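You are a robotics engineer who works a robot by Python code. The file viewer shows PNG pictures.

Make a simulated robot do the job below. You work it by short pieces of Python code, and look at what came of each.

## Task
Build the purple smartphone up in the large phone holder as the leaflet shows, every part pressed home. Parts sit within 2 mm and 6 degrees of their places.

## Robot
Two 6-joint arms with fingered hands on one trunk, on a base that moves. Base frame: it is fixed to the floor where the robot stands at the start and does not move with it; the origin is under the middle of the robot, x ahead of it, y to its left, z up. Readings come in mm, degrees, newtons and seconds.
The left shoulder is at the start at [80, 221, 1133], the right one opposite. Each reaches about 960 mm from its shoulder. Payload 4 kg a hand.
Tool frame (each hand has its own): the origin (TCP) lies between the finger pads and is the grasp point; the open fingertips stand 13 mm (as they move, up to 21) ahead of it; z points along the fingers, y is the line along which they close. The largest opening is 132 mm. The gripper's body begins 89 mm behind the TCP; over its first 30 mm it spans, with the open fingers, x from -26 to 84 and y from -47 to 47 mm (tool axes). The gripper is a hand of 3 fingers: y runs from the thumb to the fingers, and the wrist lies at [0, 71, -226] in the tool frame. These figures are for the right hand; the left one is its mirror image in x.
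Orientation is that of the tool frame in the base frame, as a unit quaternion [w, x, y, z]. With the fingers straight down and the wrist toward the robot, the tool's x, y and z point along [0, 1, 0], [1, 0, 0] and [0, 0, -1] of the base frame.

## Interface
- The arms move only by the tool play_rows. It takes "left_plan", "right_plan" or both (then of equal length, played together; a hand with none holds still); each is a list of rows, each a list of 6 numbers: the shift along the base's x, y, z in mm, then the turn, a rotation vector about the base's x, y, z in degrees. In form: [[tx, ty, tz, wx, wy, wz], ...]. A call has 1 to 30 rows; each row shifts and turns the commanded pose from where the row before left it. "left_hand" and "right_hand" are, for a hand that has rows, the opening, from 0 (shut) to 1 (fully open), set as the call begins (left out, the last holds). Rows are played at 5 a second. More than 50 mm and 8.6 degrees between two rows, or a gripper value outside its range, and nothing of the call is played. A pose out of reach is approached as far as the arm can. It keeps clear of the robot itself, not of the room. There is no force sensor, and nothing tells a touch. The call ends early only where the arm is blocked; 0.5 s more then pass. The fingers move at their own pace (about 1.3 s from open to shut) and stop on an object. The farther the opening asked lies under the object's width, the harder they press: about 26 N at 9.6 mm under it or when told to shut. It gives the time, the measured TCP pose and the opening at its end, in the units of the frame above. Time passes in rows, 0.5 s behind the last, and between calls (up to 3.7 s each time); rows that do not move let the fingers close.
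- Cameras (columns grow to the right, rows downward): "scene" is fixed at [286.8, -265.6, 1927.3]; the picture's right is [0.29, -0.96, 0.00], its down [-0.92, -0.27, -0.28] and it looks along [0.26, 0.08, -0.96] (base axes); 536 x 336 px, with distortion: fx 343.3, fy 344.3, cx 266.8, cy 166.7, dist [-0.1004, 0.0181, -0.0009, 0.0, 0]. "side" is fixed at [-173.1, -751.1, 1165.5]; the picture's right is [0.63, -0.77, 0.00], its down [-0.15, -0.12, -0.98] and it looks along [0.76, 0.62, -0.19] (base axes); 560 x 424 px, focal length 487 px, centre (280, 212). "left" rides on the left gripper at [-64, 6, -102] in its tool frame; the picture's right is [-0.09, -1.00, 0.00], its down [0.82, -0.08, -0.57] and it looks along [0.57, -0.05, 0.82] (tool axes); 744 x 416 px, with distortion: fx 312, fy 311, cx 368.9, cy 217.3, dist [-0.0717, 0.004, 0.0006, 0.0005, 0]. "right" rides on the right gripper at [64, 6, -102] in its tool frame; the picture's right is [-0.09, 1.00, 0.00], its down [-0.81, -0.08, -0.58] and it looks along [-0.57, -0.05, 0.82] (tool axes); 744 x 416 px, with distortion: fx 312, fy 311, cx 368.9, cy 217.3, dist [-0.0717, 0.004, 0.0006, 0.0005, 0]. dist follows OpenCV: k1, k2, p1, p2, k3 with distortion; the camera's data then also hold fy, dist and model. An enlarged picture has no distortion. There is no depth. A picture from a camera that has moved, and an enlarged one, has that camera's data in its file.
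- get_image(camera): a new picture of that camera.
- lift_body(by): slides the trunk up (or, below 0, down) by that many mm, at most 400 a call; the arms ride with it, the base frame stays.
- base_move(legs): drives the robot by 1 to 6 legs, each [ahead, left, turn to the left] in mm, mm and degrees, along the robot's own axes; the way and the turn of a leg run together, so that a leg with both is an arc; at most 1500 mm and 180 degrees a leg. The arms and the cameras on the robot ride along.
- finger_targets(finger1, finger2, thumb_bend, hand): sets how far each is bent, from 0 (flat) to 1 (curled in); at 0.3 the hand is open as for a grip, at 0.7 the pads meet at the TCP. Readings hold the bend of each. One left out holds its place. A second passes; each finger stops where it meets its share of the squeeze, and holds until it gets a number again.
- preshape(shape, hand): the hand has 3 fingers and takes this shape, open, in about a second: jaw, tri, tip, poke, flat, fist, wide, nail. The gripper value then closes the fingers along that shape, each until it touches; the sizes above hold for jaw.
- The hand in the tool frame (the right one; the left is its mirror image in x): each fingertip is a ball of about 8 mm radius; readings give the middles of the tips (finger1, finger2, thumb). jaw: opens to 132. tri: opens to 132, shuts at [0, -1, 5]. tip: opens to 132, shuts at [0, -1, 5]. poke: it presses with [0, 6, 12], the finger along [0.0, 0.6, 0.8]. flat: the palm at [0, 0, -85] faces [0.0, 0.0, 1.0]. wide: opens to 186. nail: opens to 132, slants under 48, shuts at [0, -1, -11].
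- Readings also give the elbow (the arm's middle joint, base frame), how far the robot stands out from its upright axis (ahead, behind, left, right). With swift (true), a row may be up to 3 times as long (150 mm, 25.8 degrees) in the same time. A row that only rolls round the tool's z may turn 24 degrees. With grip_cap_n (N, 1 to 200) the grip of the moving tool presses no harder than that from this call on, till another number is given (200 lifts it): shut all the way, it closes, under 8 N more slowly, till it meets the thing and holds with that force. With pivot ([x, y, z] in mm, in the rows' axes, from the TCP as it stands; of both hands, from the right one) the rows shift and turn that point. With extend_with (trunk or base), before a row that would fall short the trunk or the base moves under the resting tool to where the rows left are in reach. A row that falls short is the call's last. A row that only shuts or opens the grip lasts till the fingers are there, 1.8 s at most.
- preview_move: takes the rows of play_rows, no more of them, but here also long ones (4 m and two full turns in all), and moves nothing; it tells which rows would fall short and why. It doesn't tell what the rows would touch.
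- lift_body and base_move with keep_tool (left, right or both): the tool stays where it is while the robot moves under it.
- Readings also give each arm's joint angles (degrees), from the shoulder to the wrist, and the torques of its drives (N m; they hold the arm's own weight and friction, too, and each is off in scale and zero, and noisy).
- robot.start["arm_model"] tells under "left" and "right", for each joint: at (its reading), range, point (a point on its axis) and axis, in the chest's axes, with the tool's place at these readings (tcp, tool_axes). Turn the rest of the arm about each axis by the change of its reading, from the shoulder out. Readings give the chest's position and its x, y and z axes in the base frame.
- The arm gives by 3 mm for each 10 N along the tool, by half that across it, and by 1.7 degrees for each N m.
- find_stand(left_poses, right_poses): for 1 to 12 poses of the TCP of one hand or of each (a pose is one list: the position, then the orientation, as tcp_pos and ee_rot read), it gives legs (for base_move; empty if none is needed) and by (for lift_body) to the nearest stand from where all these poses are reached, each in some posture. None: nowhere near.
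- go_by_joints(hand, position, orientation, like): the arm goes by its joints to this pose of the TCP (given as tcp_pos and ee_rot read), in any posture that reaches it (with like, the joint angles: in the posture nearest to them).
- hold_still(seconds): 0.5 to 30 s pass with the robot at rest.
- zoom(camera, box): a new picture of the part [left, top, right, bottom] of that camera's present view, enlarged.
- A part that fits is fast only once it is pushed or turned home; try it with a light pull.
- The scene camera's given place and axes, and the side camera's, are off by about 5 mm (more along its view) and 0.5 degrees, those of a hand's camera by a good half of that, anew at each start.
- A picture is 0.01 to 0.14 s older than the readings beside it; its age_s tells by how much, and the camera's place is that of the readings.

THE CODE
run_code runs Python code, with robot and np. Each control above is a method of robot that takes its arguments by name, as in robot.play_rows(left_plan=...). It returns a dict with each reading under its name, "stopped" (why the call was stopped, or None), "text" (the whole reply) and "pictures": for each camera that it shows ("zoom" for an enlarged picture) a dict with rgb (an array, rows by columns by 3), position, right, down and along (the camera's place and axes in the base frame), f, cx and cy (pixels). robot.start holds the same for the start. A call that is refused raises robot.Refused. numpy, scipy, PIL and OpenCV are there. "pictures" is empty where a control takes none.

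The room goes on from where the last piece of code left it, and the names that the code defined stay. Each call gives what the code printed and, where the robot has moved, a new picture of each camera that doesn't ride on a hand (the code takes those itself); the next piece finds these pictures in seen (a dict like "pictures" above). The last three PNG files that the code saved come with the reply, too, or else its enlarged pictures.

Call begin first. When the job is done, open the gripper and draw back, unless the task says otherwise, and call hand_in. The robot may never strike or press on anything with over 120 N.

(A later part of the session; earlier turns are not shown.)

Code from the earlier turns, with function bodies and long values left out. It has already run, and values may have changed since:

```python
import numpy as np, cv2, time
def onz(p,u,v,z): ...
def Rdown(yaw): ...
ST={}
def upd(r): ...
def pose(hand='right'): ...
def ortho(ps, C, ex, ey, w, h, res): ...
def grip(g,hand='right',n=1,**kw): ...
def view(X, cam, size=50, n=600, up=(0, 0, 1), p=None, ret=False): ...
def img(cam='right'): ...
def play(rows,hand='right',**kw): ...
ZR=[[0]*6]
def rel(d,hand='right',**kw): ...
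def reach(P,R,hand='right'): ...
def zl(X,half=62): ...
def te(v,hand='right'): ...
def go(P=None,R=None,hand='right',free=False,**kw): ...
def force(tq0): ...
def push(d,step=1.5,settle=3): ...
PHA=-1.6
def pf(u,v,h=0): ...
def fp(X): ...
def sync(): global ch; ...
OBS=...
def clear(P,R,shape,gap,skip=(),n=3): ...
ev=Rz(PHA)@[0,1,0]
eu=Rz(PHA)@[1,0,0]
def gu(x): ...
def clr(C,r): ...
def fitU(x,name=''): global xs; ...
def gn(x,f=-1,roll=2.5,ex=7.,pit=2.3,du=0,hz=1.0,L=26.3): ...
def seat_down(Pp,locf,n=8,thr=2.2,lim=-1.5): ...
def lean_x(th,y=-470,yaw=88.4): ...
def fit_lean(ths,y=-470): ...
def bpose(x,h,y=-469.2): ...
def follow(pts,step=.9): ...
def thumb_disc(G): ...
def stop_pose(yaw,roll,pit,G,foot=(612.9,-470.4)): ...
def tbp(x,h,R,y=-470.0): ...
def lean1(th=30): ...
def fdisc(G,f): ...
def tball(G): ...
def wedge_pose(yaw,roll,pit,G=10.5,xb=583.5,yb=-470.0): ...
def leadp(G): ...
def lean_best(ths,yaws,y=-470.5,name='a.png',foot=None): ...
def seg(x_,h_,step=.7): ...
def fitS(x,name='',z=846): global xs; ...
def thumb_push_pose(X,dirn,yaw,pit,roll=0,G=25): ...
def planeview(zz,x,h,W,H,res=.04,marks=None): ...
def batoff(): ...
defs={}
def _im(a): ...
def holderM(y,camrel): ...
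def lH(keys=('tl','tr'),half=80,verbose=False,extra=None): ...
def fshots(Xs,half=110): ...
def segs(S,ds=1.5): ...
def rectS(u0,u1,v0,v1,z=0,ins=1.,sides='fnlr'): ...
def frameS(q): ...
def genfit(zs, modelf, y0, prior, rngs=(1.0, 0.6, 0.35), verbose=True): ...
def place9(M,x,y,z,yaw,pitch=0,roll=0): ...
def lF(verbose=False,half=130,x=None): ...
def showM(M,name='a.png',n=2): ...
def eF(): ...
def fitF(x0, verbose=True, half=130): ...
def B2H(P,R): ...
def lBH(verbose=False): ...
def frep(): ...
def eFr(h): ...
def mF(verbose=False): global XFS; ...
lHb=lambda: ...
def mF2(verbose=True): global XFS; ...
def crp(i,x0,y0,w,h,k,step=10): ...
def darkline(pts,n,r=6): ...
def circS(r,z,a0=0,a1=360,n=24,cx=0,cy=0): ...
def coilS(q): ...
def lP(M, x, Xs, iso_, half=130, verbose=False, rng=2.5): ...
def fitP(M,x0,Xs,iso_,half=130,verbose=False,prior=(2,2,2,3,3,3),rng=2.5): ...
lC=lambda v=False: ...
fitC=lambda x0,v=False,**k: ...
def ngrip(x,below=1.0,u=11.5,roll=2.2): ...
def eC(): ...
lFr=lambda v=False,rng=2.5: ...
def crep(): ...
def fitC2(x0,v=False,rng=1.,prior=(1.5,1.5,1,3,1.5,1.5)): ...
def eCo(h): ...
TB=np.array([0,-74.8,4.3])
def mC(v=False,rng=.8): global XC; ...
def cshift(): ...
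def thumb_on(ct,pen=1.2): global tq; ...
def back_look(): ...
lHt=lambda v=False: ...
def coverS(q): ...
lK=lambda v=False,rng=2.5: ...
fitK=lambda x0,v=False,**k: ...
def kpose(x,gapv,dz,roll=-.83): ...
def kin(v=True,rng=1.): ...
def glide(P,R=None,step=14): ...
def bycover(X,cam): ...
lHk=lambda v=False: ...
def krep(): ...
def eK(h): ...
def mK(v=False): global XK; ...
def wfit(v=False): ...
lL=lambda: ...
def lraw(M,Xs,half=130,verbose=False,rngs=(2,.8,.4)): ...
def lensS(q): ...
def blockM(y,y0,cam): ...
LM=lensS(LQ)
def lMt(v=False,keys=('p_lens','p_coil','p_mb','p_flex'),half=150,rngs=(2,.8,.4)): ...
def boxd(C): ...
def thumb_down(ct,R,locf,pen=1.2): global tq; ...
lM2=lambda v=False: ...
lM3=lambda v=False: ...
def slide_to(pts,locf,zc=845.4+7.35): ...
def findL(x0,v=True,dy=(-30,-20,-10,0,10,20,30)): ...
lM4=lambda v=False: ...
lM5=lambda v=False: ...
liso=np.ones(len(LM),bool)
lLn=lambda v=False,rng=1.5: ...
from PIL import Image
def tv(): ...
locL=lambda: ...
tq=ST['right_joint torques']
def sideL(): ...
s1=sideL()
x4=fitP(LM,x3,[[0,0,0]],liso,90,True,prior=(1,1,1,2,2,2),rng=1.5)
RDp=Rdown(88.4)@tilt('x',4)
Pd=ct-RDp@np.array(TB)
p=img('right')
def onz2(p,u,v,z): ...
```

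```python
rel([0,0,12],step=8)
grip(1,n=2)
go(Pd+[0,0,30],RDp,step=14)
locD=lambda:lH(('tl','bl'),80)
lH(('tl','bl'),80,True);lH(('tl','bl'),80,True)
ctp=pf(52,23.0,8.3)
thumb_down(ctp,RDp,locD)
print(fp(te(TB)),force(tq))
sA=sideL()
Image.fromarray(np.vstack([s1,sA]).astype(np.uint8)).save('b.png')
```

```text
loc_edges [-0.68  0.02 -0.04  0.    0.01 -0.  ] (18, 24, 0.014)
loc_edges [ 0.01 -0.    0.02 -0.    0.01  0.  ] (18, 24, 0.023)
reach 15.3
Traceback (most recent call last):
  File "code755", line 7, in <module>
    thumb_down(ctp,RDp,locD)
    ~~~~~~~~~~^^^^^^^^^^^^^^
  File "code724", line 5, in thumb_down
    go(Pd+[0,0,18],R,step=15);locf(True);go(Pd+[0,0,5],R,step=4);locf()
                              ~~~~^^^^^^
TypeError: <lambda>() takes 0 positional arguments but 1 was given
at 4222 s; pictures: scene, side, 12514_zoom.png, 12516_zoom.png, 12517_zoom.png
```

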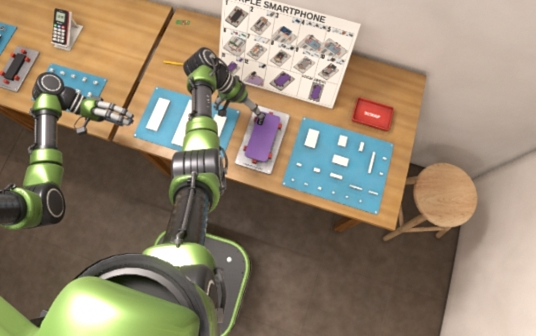

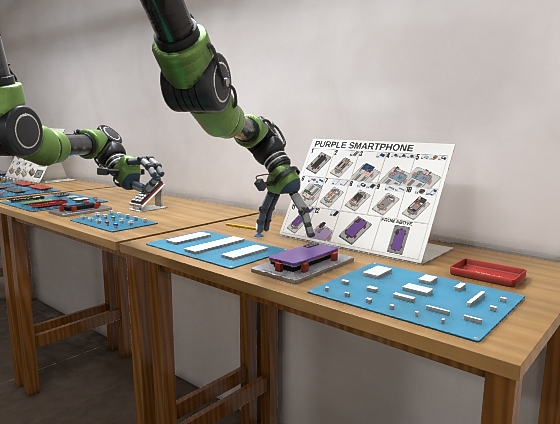

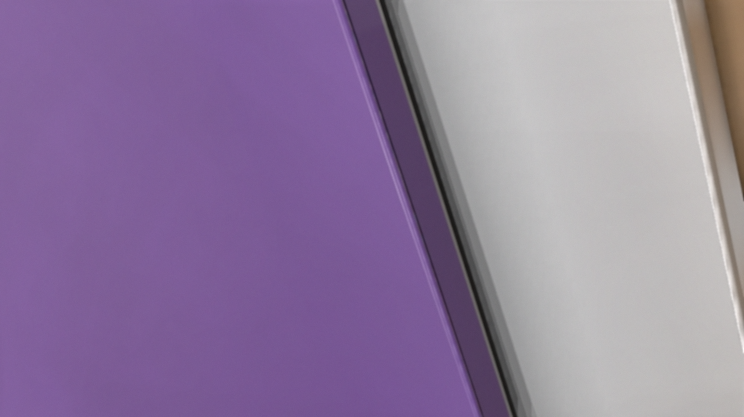

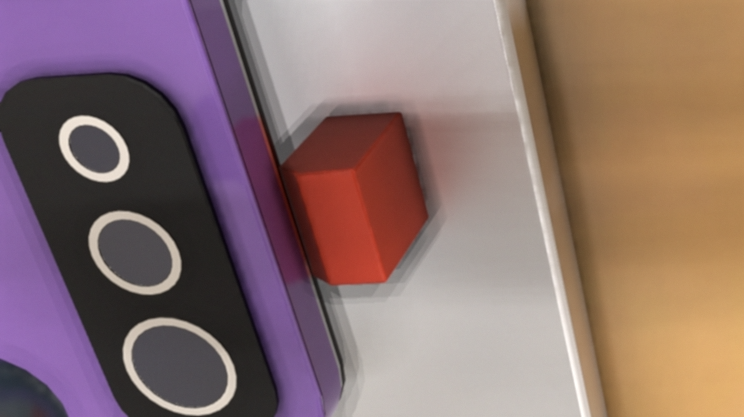

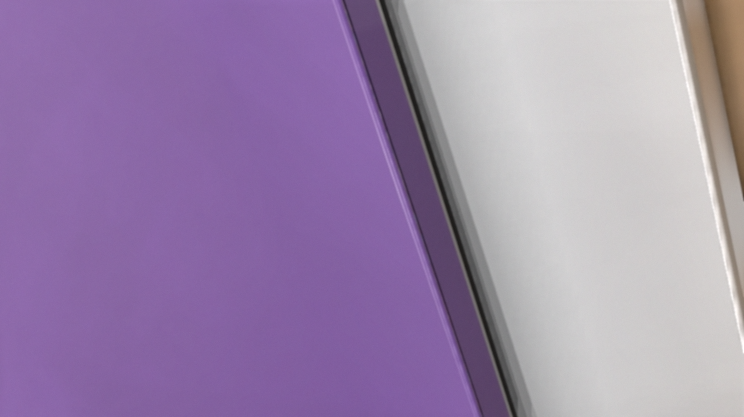

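```python
locD=lambda v=False:lH(('tl',),80,v)
thumb_down(ctp,RDp,locD)
print(fp(te(TB)),force(tq))
sA=sideL()
xa=fitP(LM,x4,[[0,0,0]],liso,90,True,prior=(1,1,1,2,2,2),rng=1.5);print(fp(xa[:3]))
Image.fromarray(np.vstack([s1,sA]).astype(np.uint8)).save('b.png')
```

```text
reach 15.3
loc_edges [ 0.37 -0.01 -0.3   0.    0.    0.  ] (17, 24, 0.015)
thumb on [-0.62  0.02  7.78] -1.1
[51.38 23.   16.08] -1.1251325010364228
genfit [ 727.08 -112.27  877.23   -3.18    2.04   -2.3 ] (50, 53, 69, 0.018)
[53.61 24.74 11.03]
at 4231 s; pictures: scene, side, b.png
```

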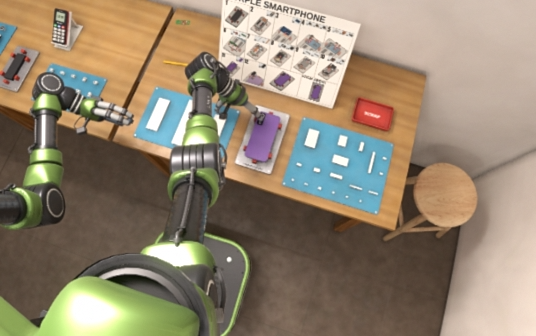

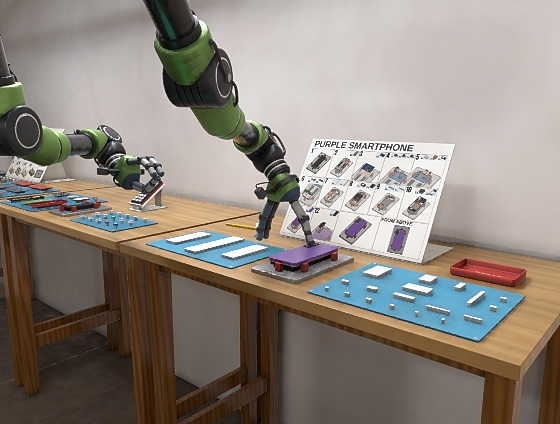

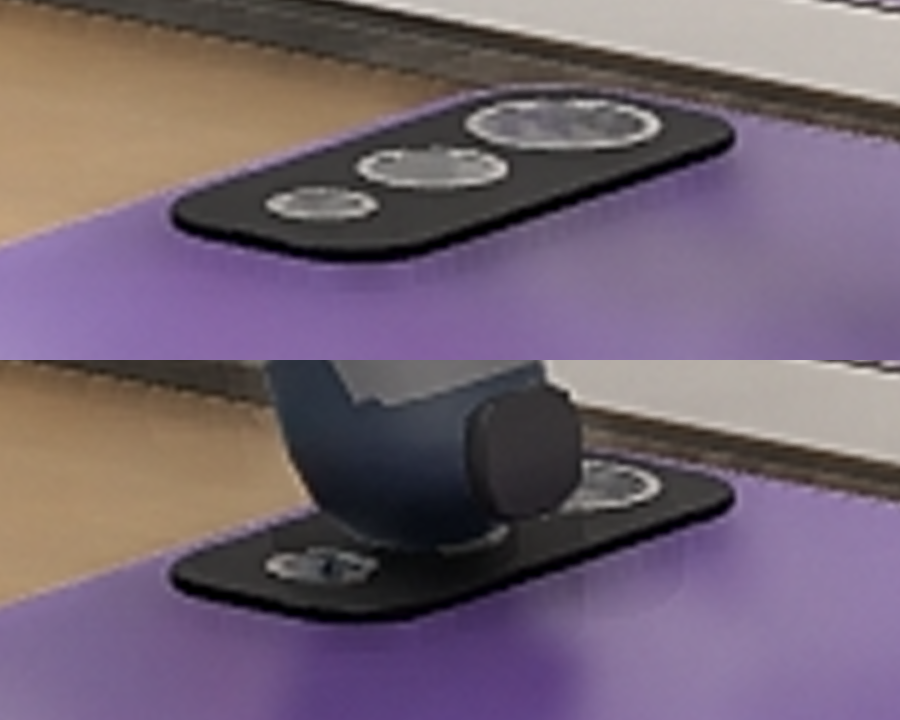

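```python
tq=ST['right_joint torques'];L=[]
for k in range(7):
    push([0,0,-.5],step=.6);f=force(tq);L.append(round(f,1))
    if f>2.2: break
print(L)
sB=sideL()
push(list(-eu*5),step=1.0);print('F',force(tq),pose()[0])
sC=sideL()
push(list(eu*5),step=1.0);print('F',force(tq),pose()[0])
push([0,0,6],step=1.5);
sD=sideL()
Image.fromarray(np.vstack([sB,sC,sD]).astype(np.uint8)).save('b.png')
```

```text
[np.float64(2.2), np.float64(0.7), np.float64(1.1), np.float64(2.9)]
F 6.239027107541499 [723.  -40.5 880.1]
F 1.8181427112419541 [724.3 -39.  879.7]
at 4240 s; pictures: scene, side, b.png
```

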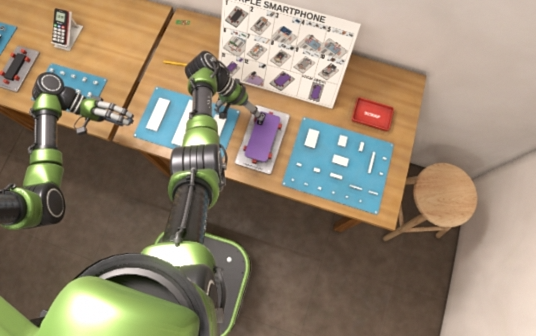

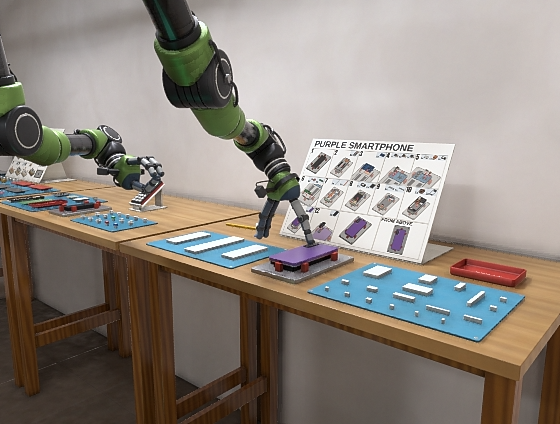

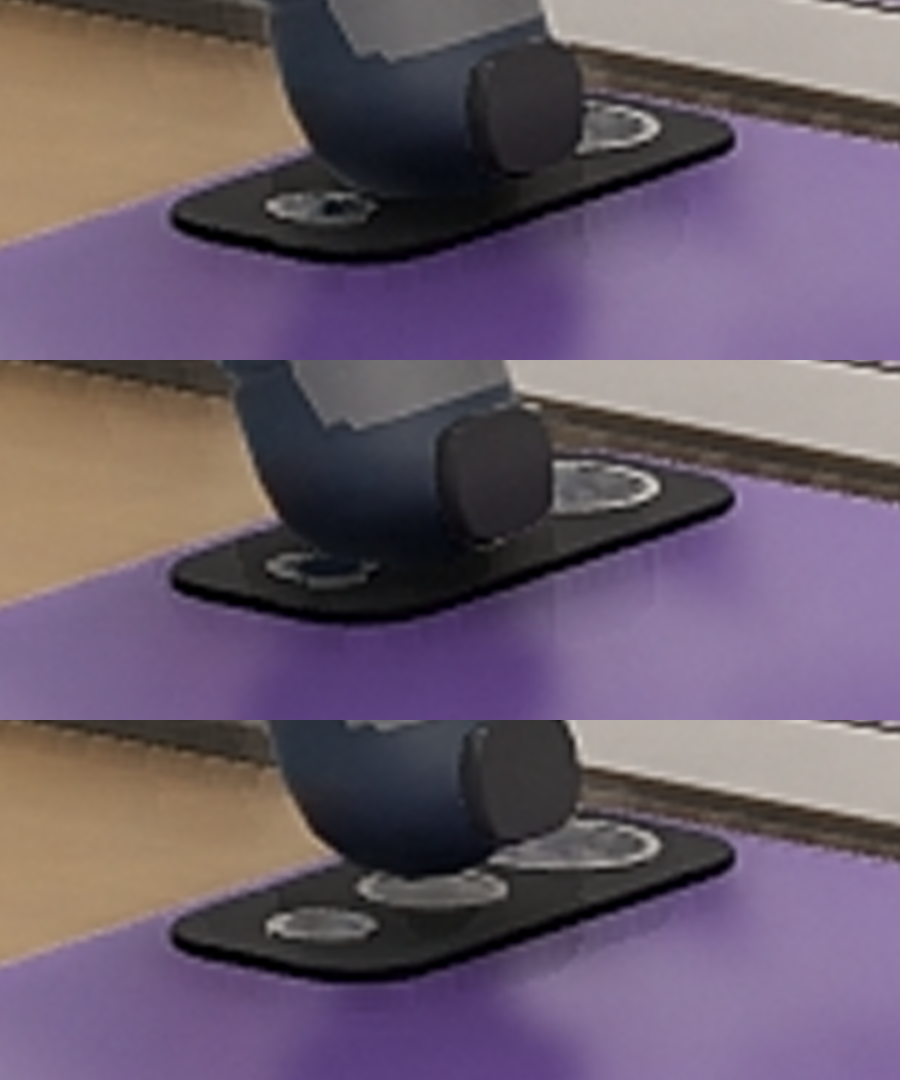

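```python
rel([0,0,30],step=10)
Rv=Rdown(88.4)
Pv=pf(10,0,95);print(reach(Pv,Rv))
go(Pv,Rv,step=18);play(ZR*3)
lH(('tl','tr'),60,True);lH(('tl','tr'),60,True)
x5=fitP(LM,x4,[[0,0,0]],liso,70,True,prior=(1,1,.3,2,2,2),rng=1.5);print(fp(x5[:3]),x5[3]-PHA)
lH(('tl','tr'),60)
p=img('right');Image.fromarray(p['rgb']).save('a.png')
z=zl(pf(10,0,7.1),half=220)
o=ortho(z,pf(0,0,7.1),-ev,-eu,120,200,200/900)
Image.fromarray(o.astype(np.uint8)).save('b.png')
```

```text
(np.float64(8.948266735393148), array([ -12.04,   19.53,    0.  ,   79.87,  -40.56, -106.05,  -85.73]))
loc_edges [ 0.04  0.21  0.39 -0.01  0.    0.02] (83, 96, 0.028)
loc_edges [ 0.01  0.    0.01 -0.01  0.    0.02] (83, 96, 0.03)
genfit [ 728.2  -113.89  875.07   -1.93   -0.03   -0.5 ] (116, 116, 116, 0.028)
[54.77 23.15  8.87] -0.3299416789130114
at 4244 s; pictures: scene, side, a.png, b.png
```

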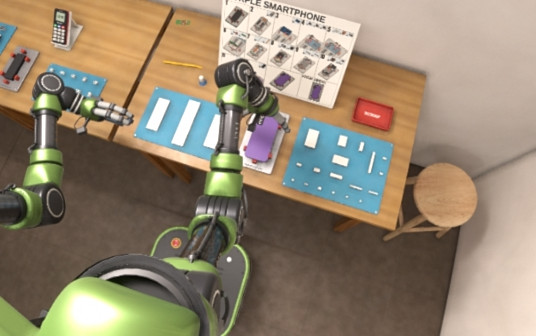

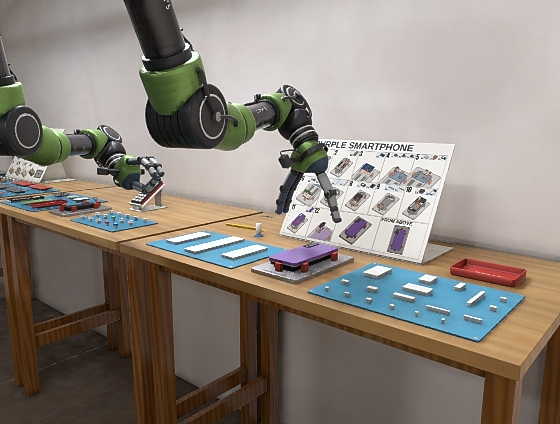

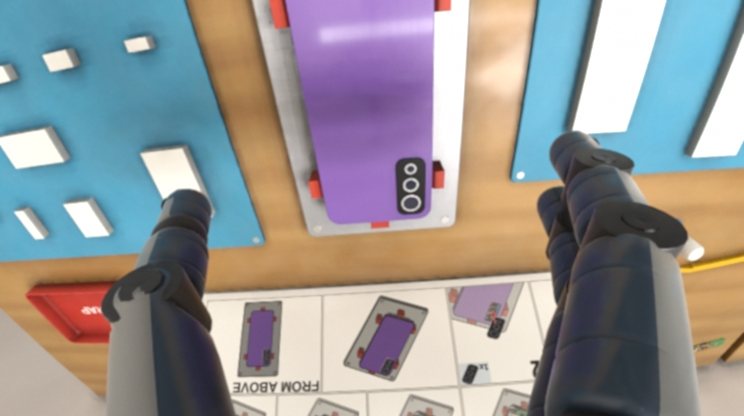

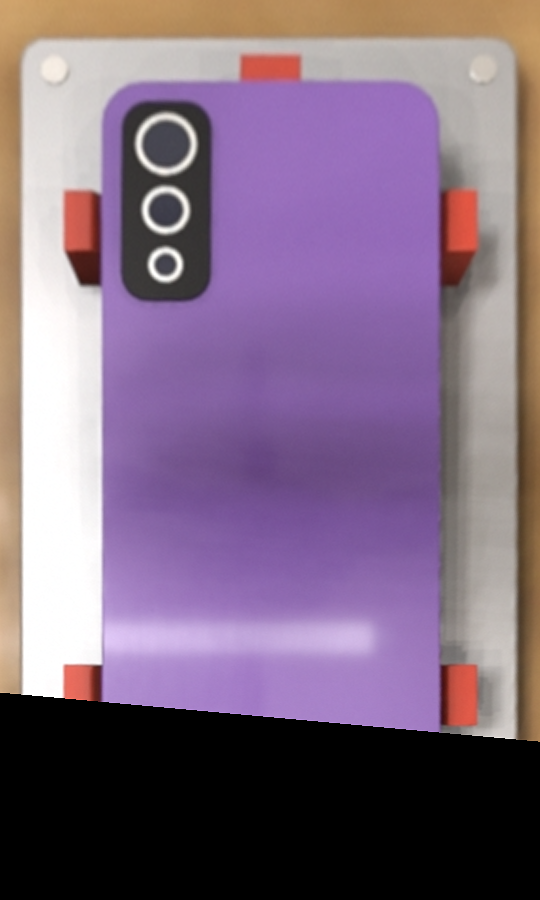

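```python
ims=[]
for box in ([205,285,325,395],[325,285,460,395]):
    z=robot.zoom(camera='right',box=box)['pictures']['zoom']['rgb'];ims.append(z[::-1,::-1])
h=min(i.shape[0] for i in ims)
Image.fromarray(np.hstack([i[:h] for i in ims]).astype(np.uint8)).save('a.png')
z=robot.zoom(camera='right',box=[240,335,300,380])['pictures']['zoom']['rgb'][::-1,::-1]
Image.fromarray(z.astype(np.uint8)).save('b.png')
```

```text
at 4244 s; pictures: a.png, b.png
```

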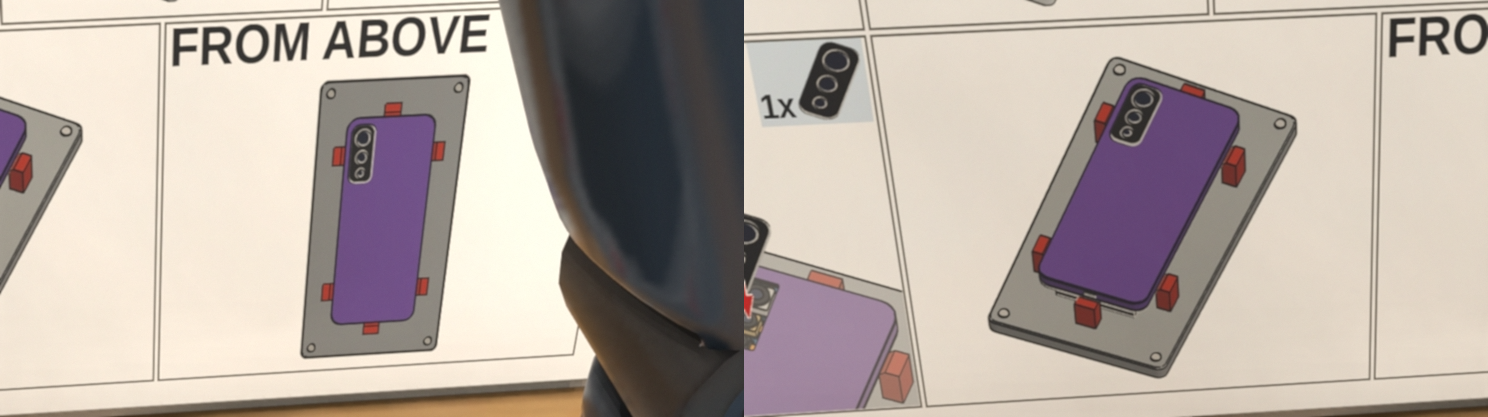

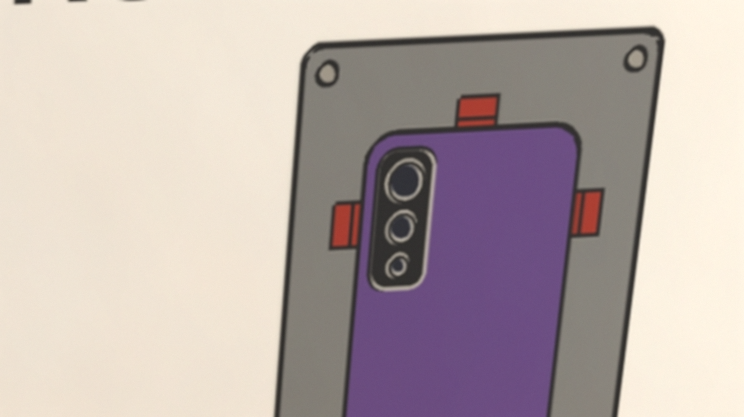

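```python
Pb=np.array([660,-330,975.]);print(reach(Pb,Rv))
go(Pb,Rv,step=25,right_hand=1)
grip(1,'left',n=2)
r=upd(robot.base_move(legs=[[-110,0,0]]));print(r['stopped'],r['robot x, y, heading'])
upd(robot.hold_still(seconds=2));sync()
print(ST['left_tcp_pos'],ST['right_tcp_pos'],ST['left_finger_gap'],ST['right_finger_gap'])
o=view(pf(0,0,0),'side',size=(220,110),n=1000)
z=robot.zoom(camera='scene',box=[120,20,420,215])['pictures']['zoom']['rgb']
Image.fromarray(o.astype(np.uint8)).save('a.png');Image.fromarray(z).resize((1072,672)).save('b.png')
s=robot.start['pictures']['scene']['rgb'];c=robot.get_image(camera='scene')['pictures']['scene']['rgb']
Image.fromarray(np.vstack([s,c])).resize((1072,1344)).save('c.png')
```

```text
(np.float64(20.348553273214208), array([  10.63,   15.69,    0.  ,   87.71,  -39.63,  -94.65, -105.58]))
None [-1.8, 50.2, 0.4]
[447.7, 231.6, 1024.0] [550.6, -329.8, 973.9] 131.9 132.0
at 4253 s; pictures: scene, side, a.png, b.png, c.png
```

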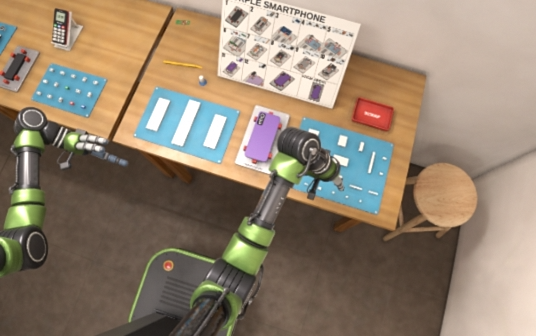

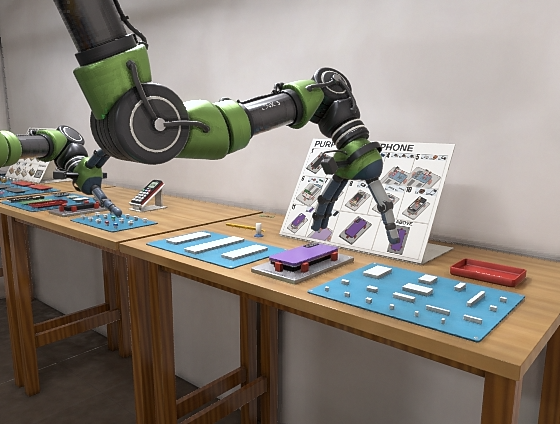

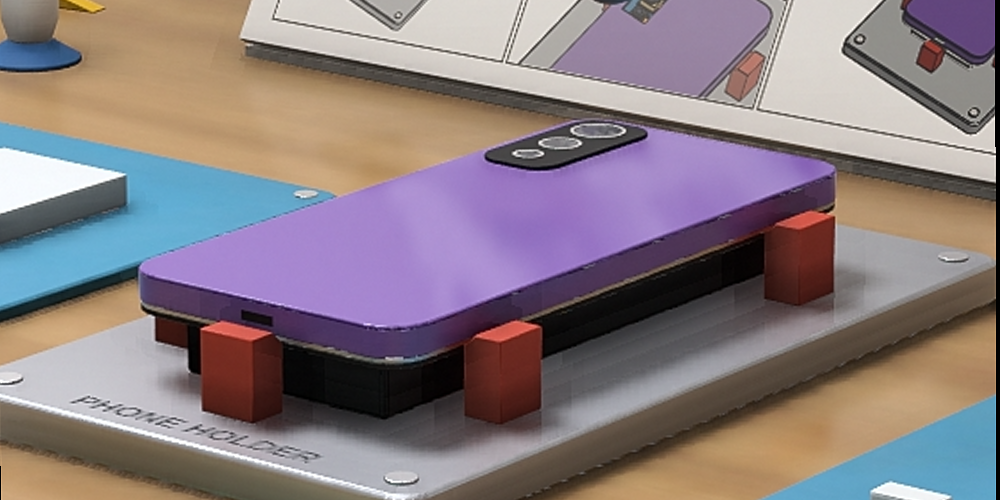

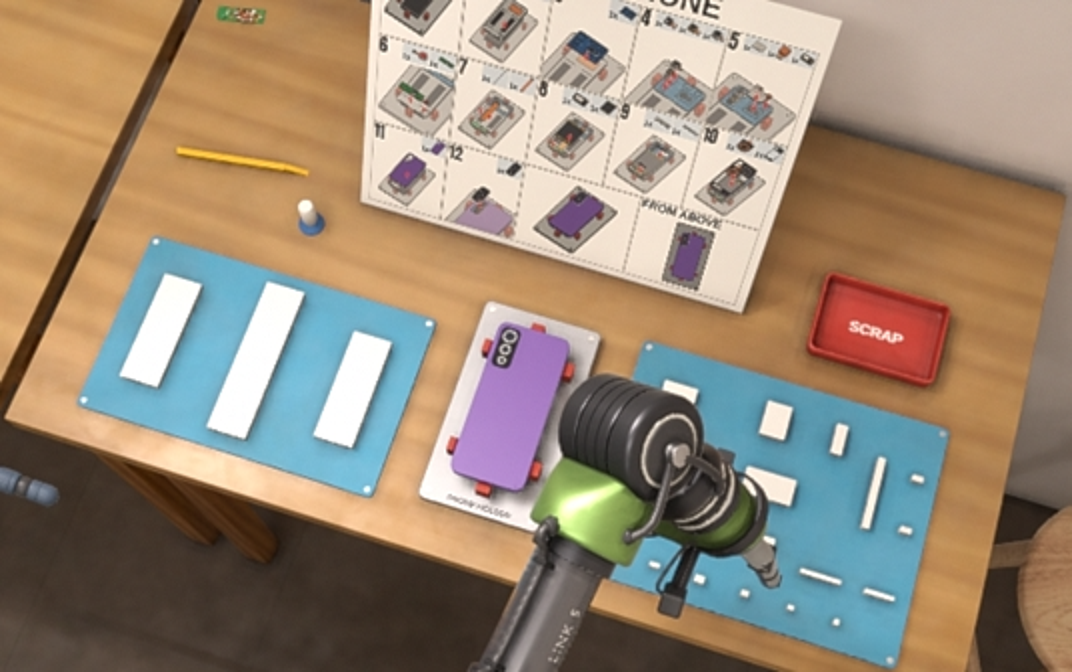

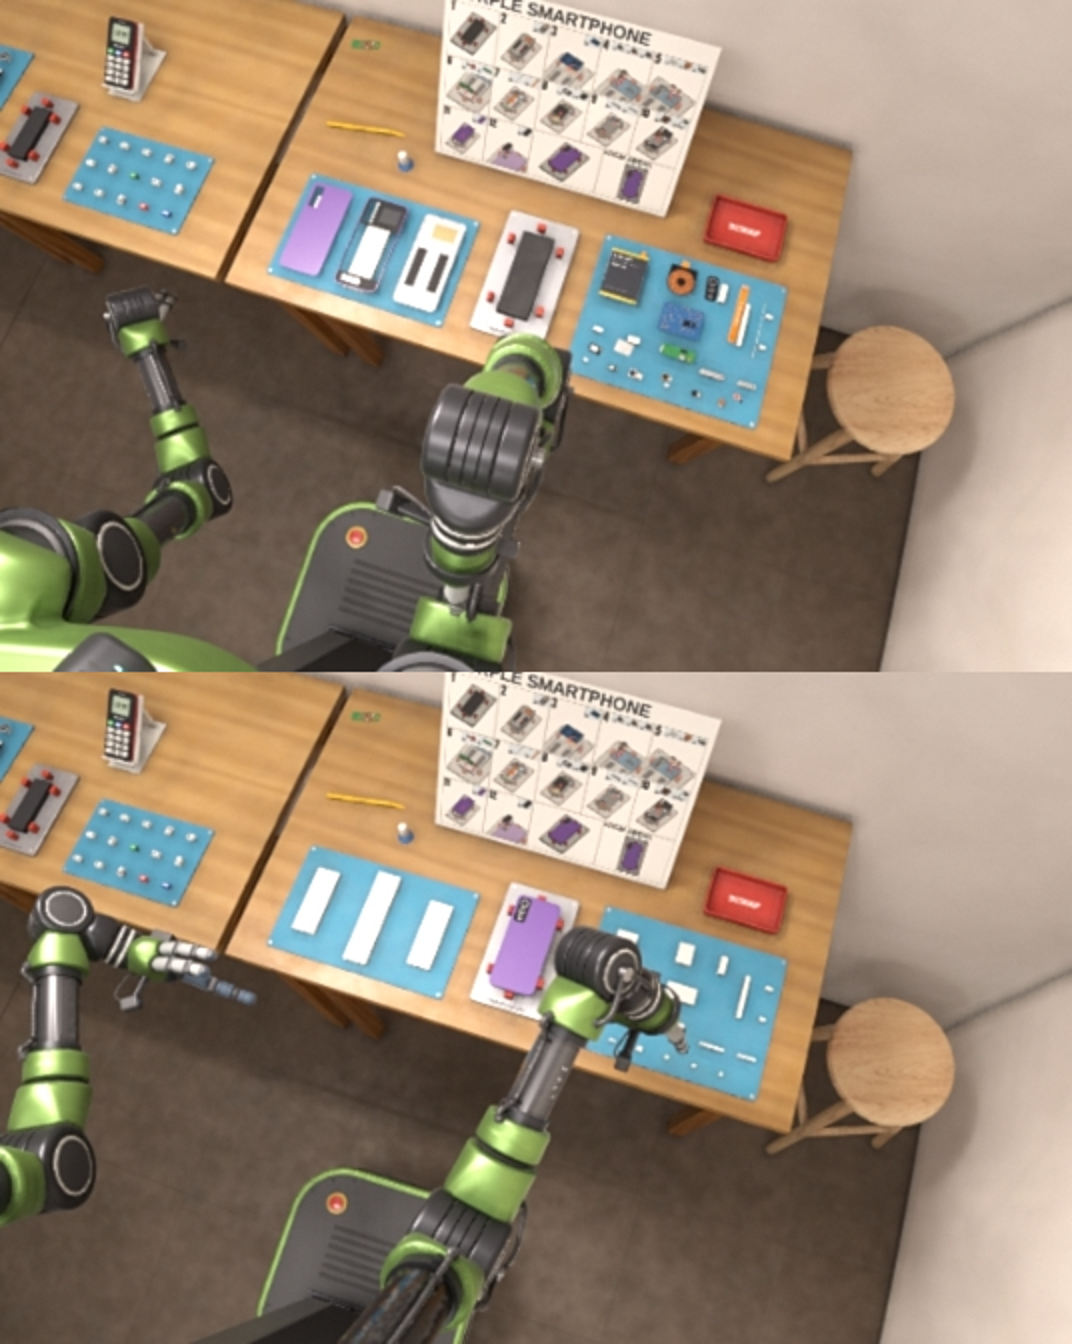

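Request:
hand_in()

```text
Handed in.
```

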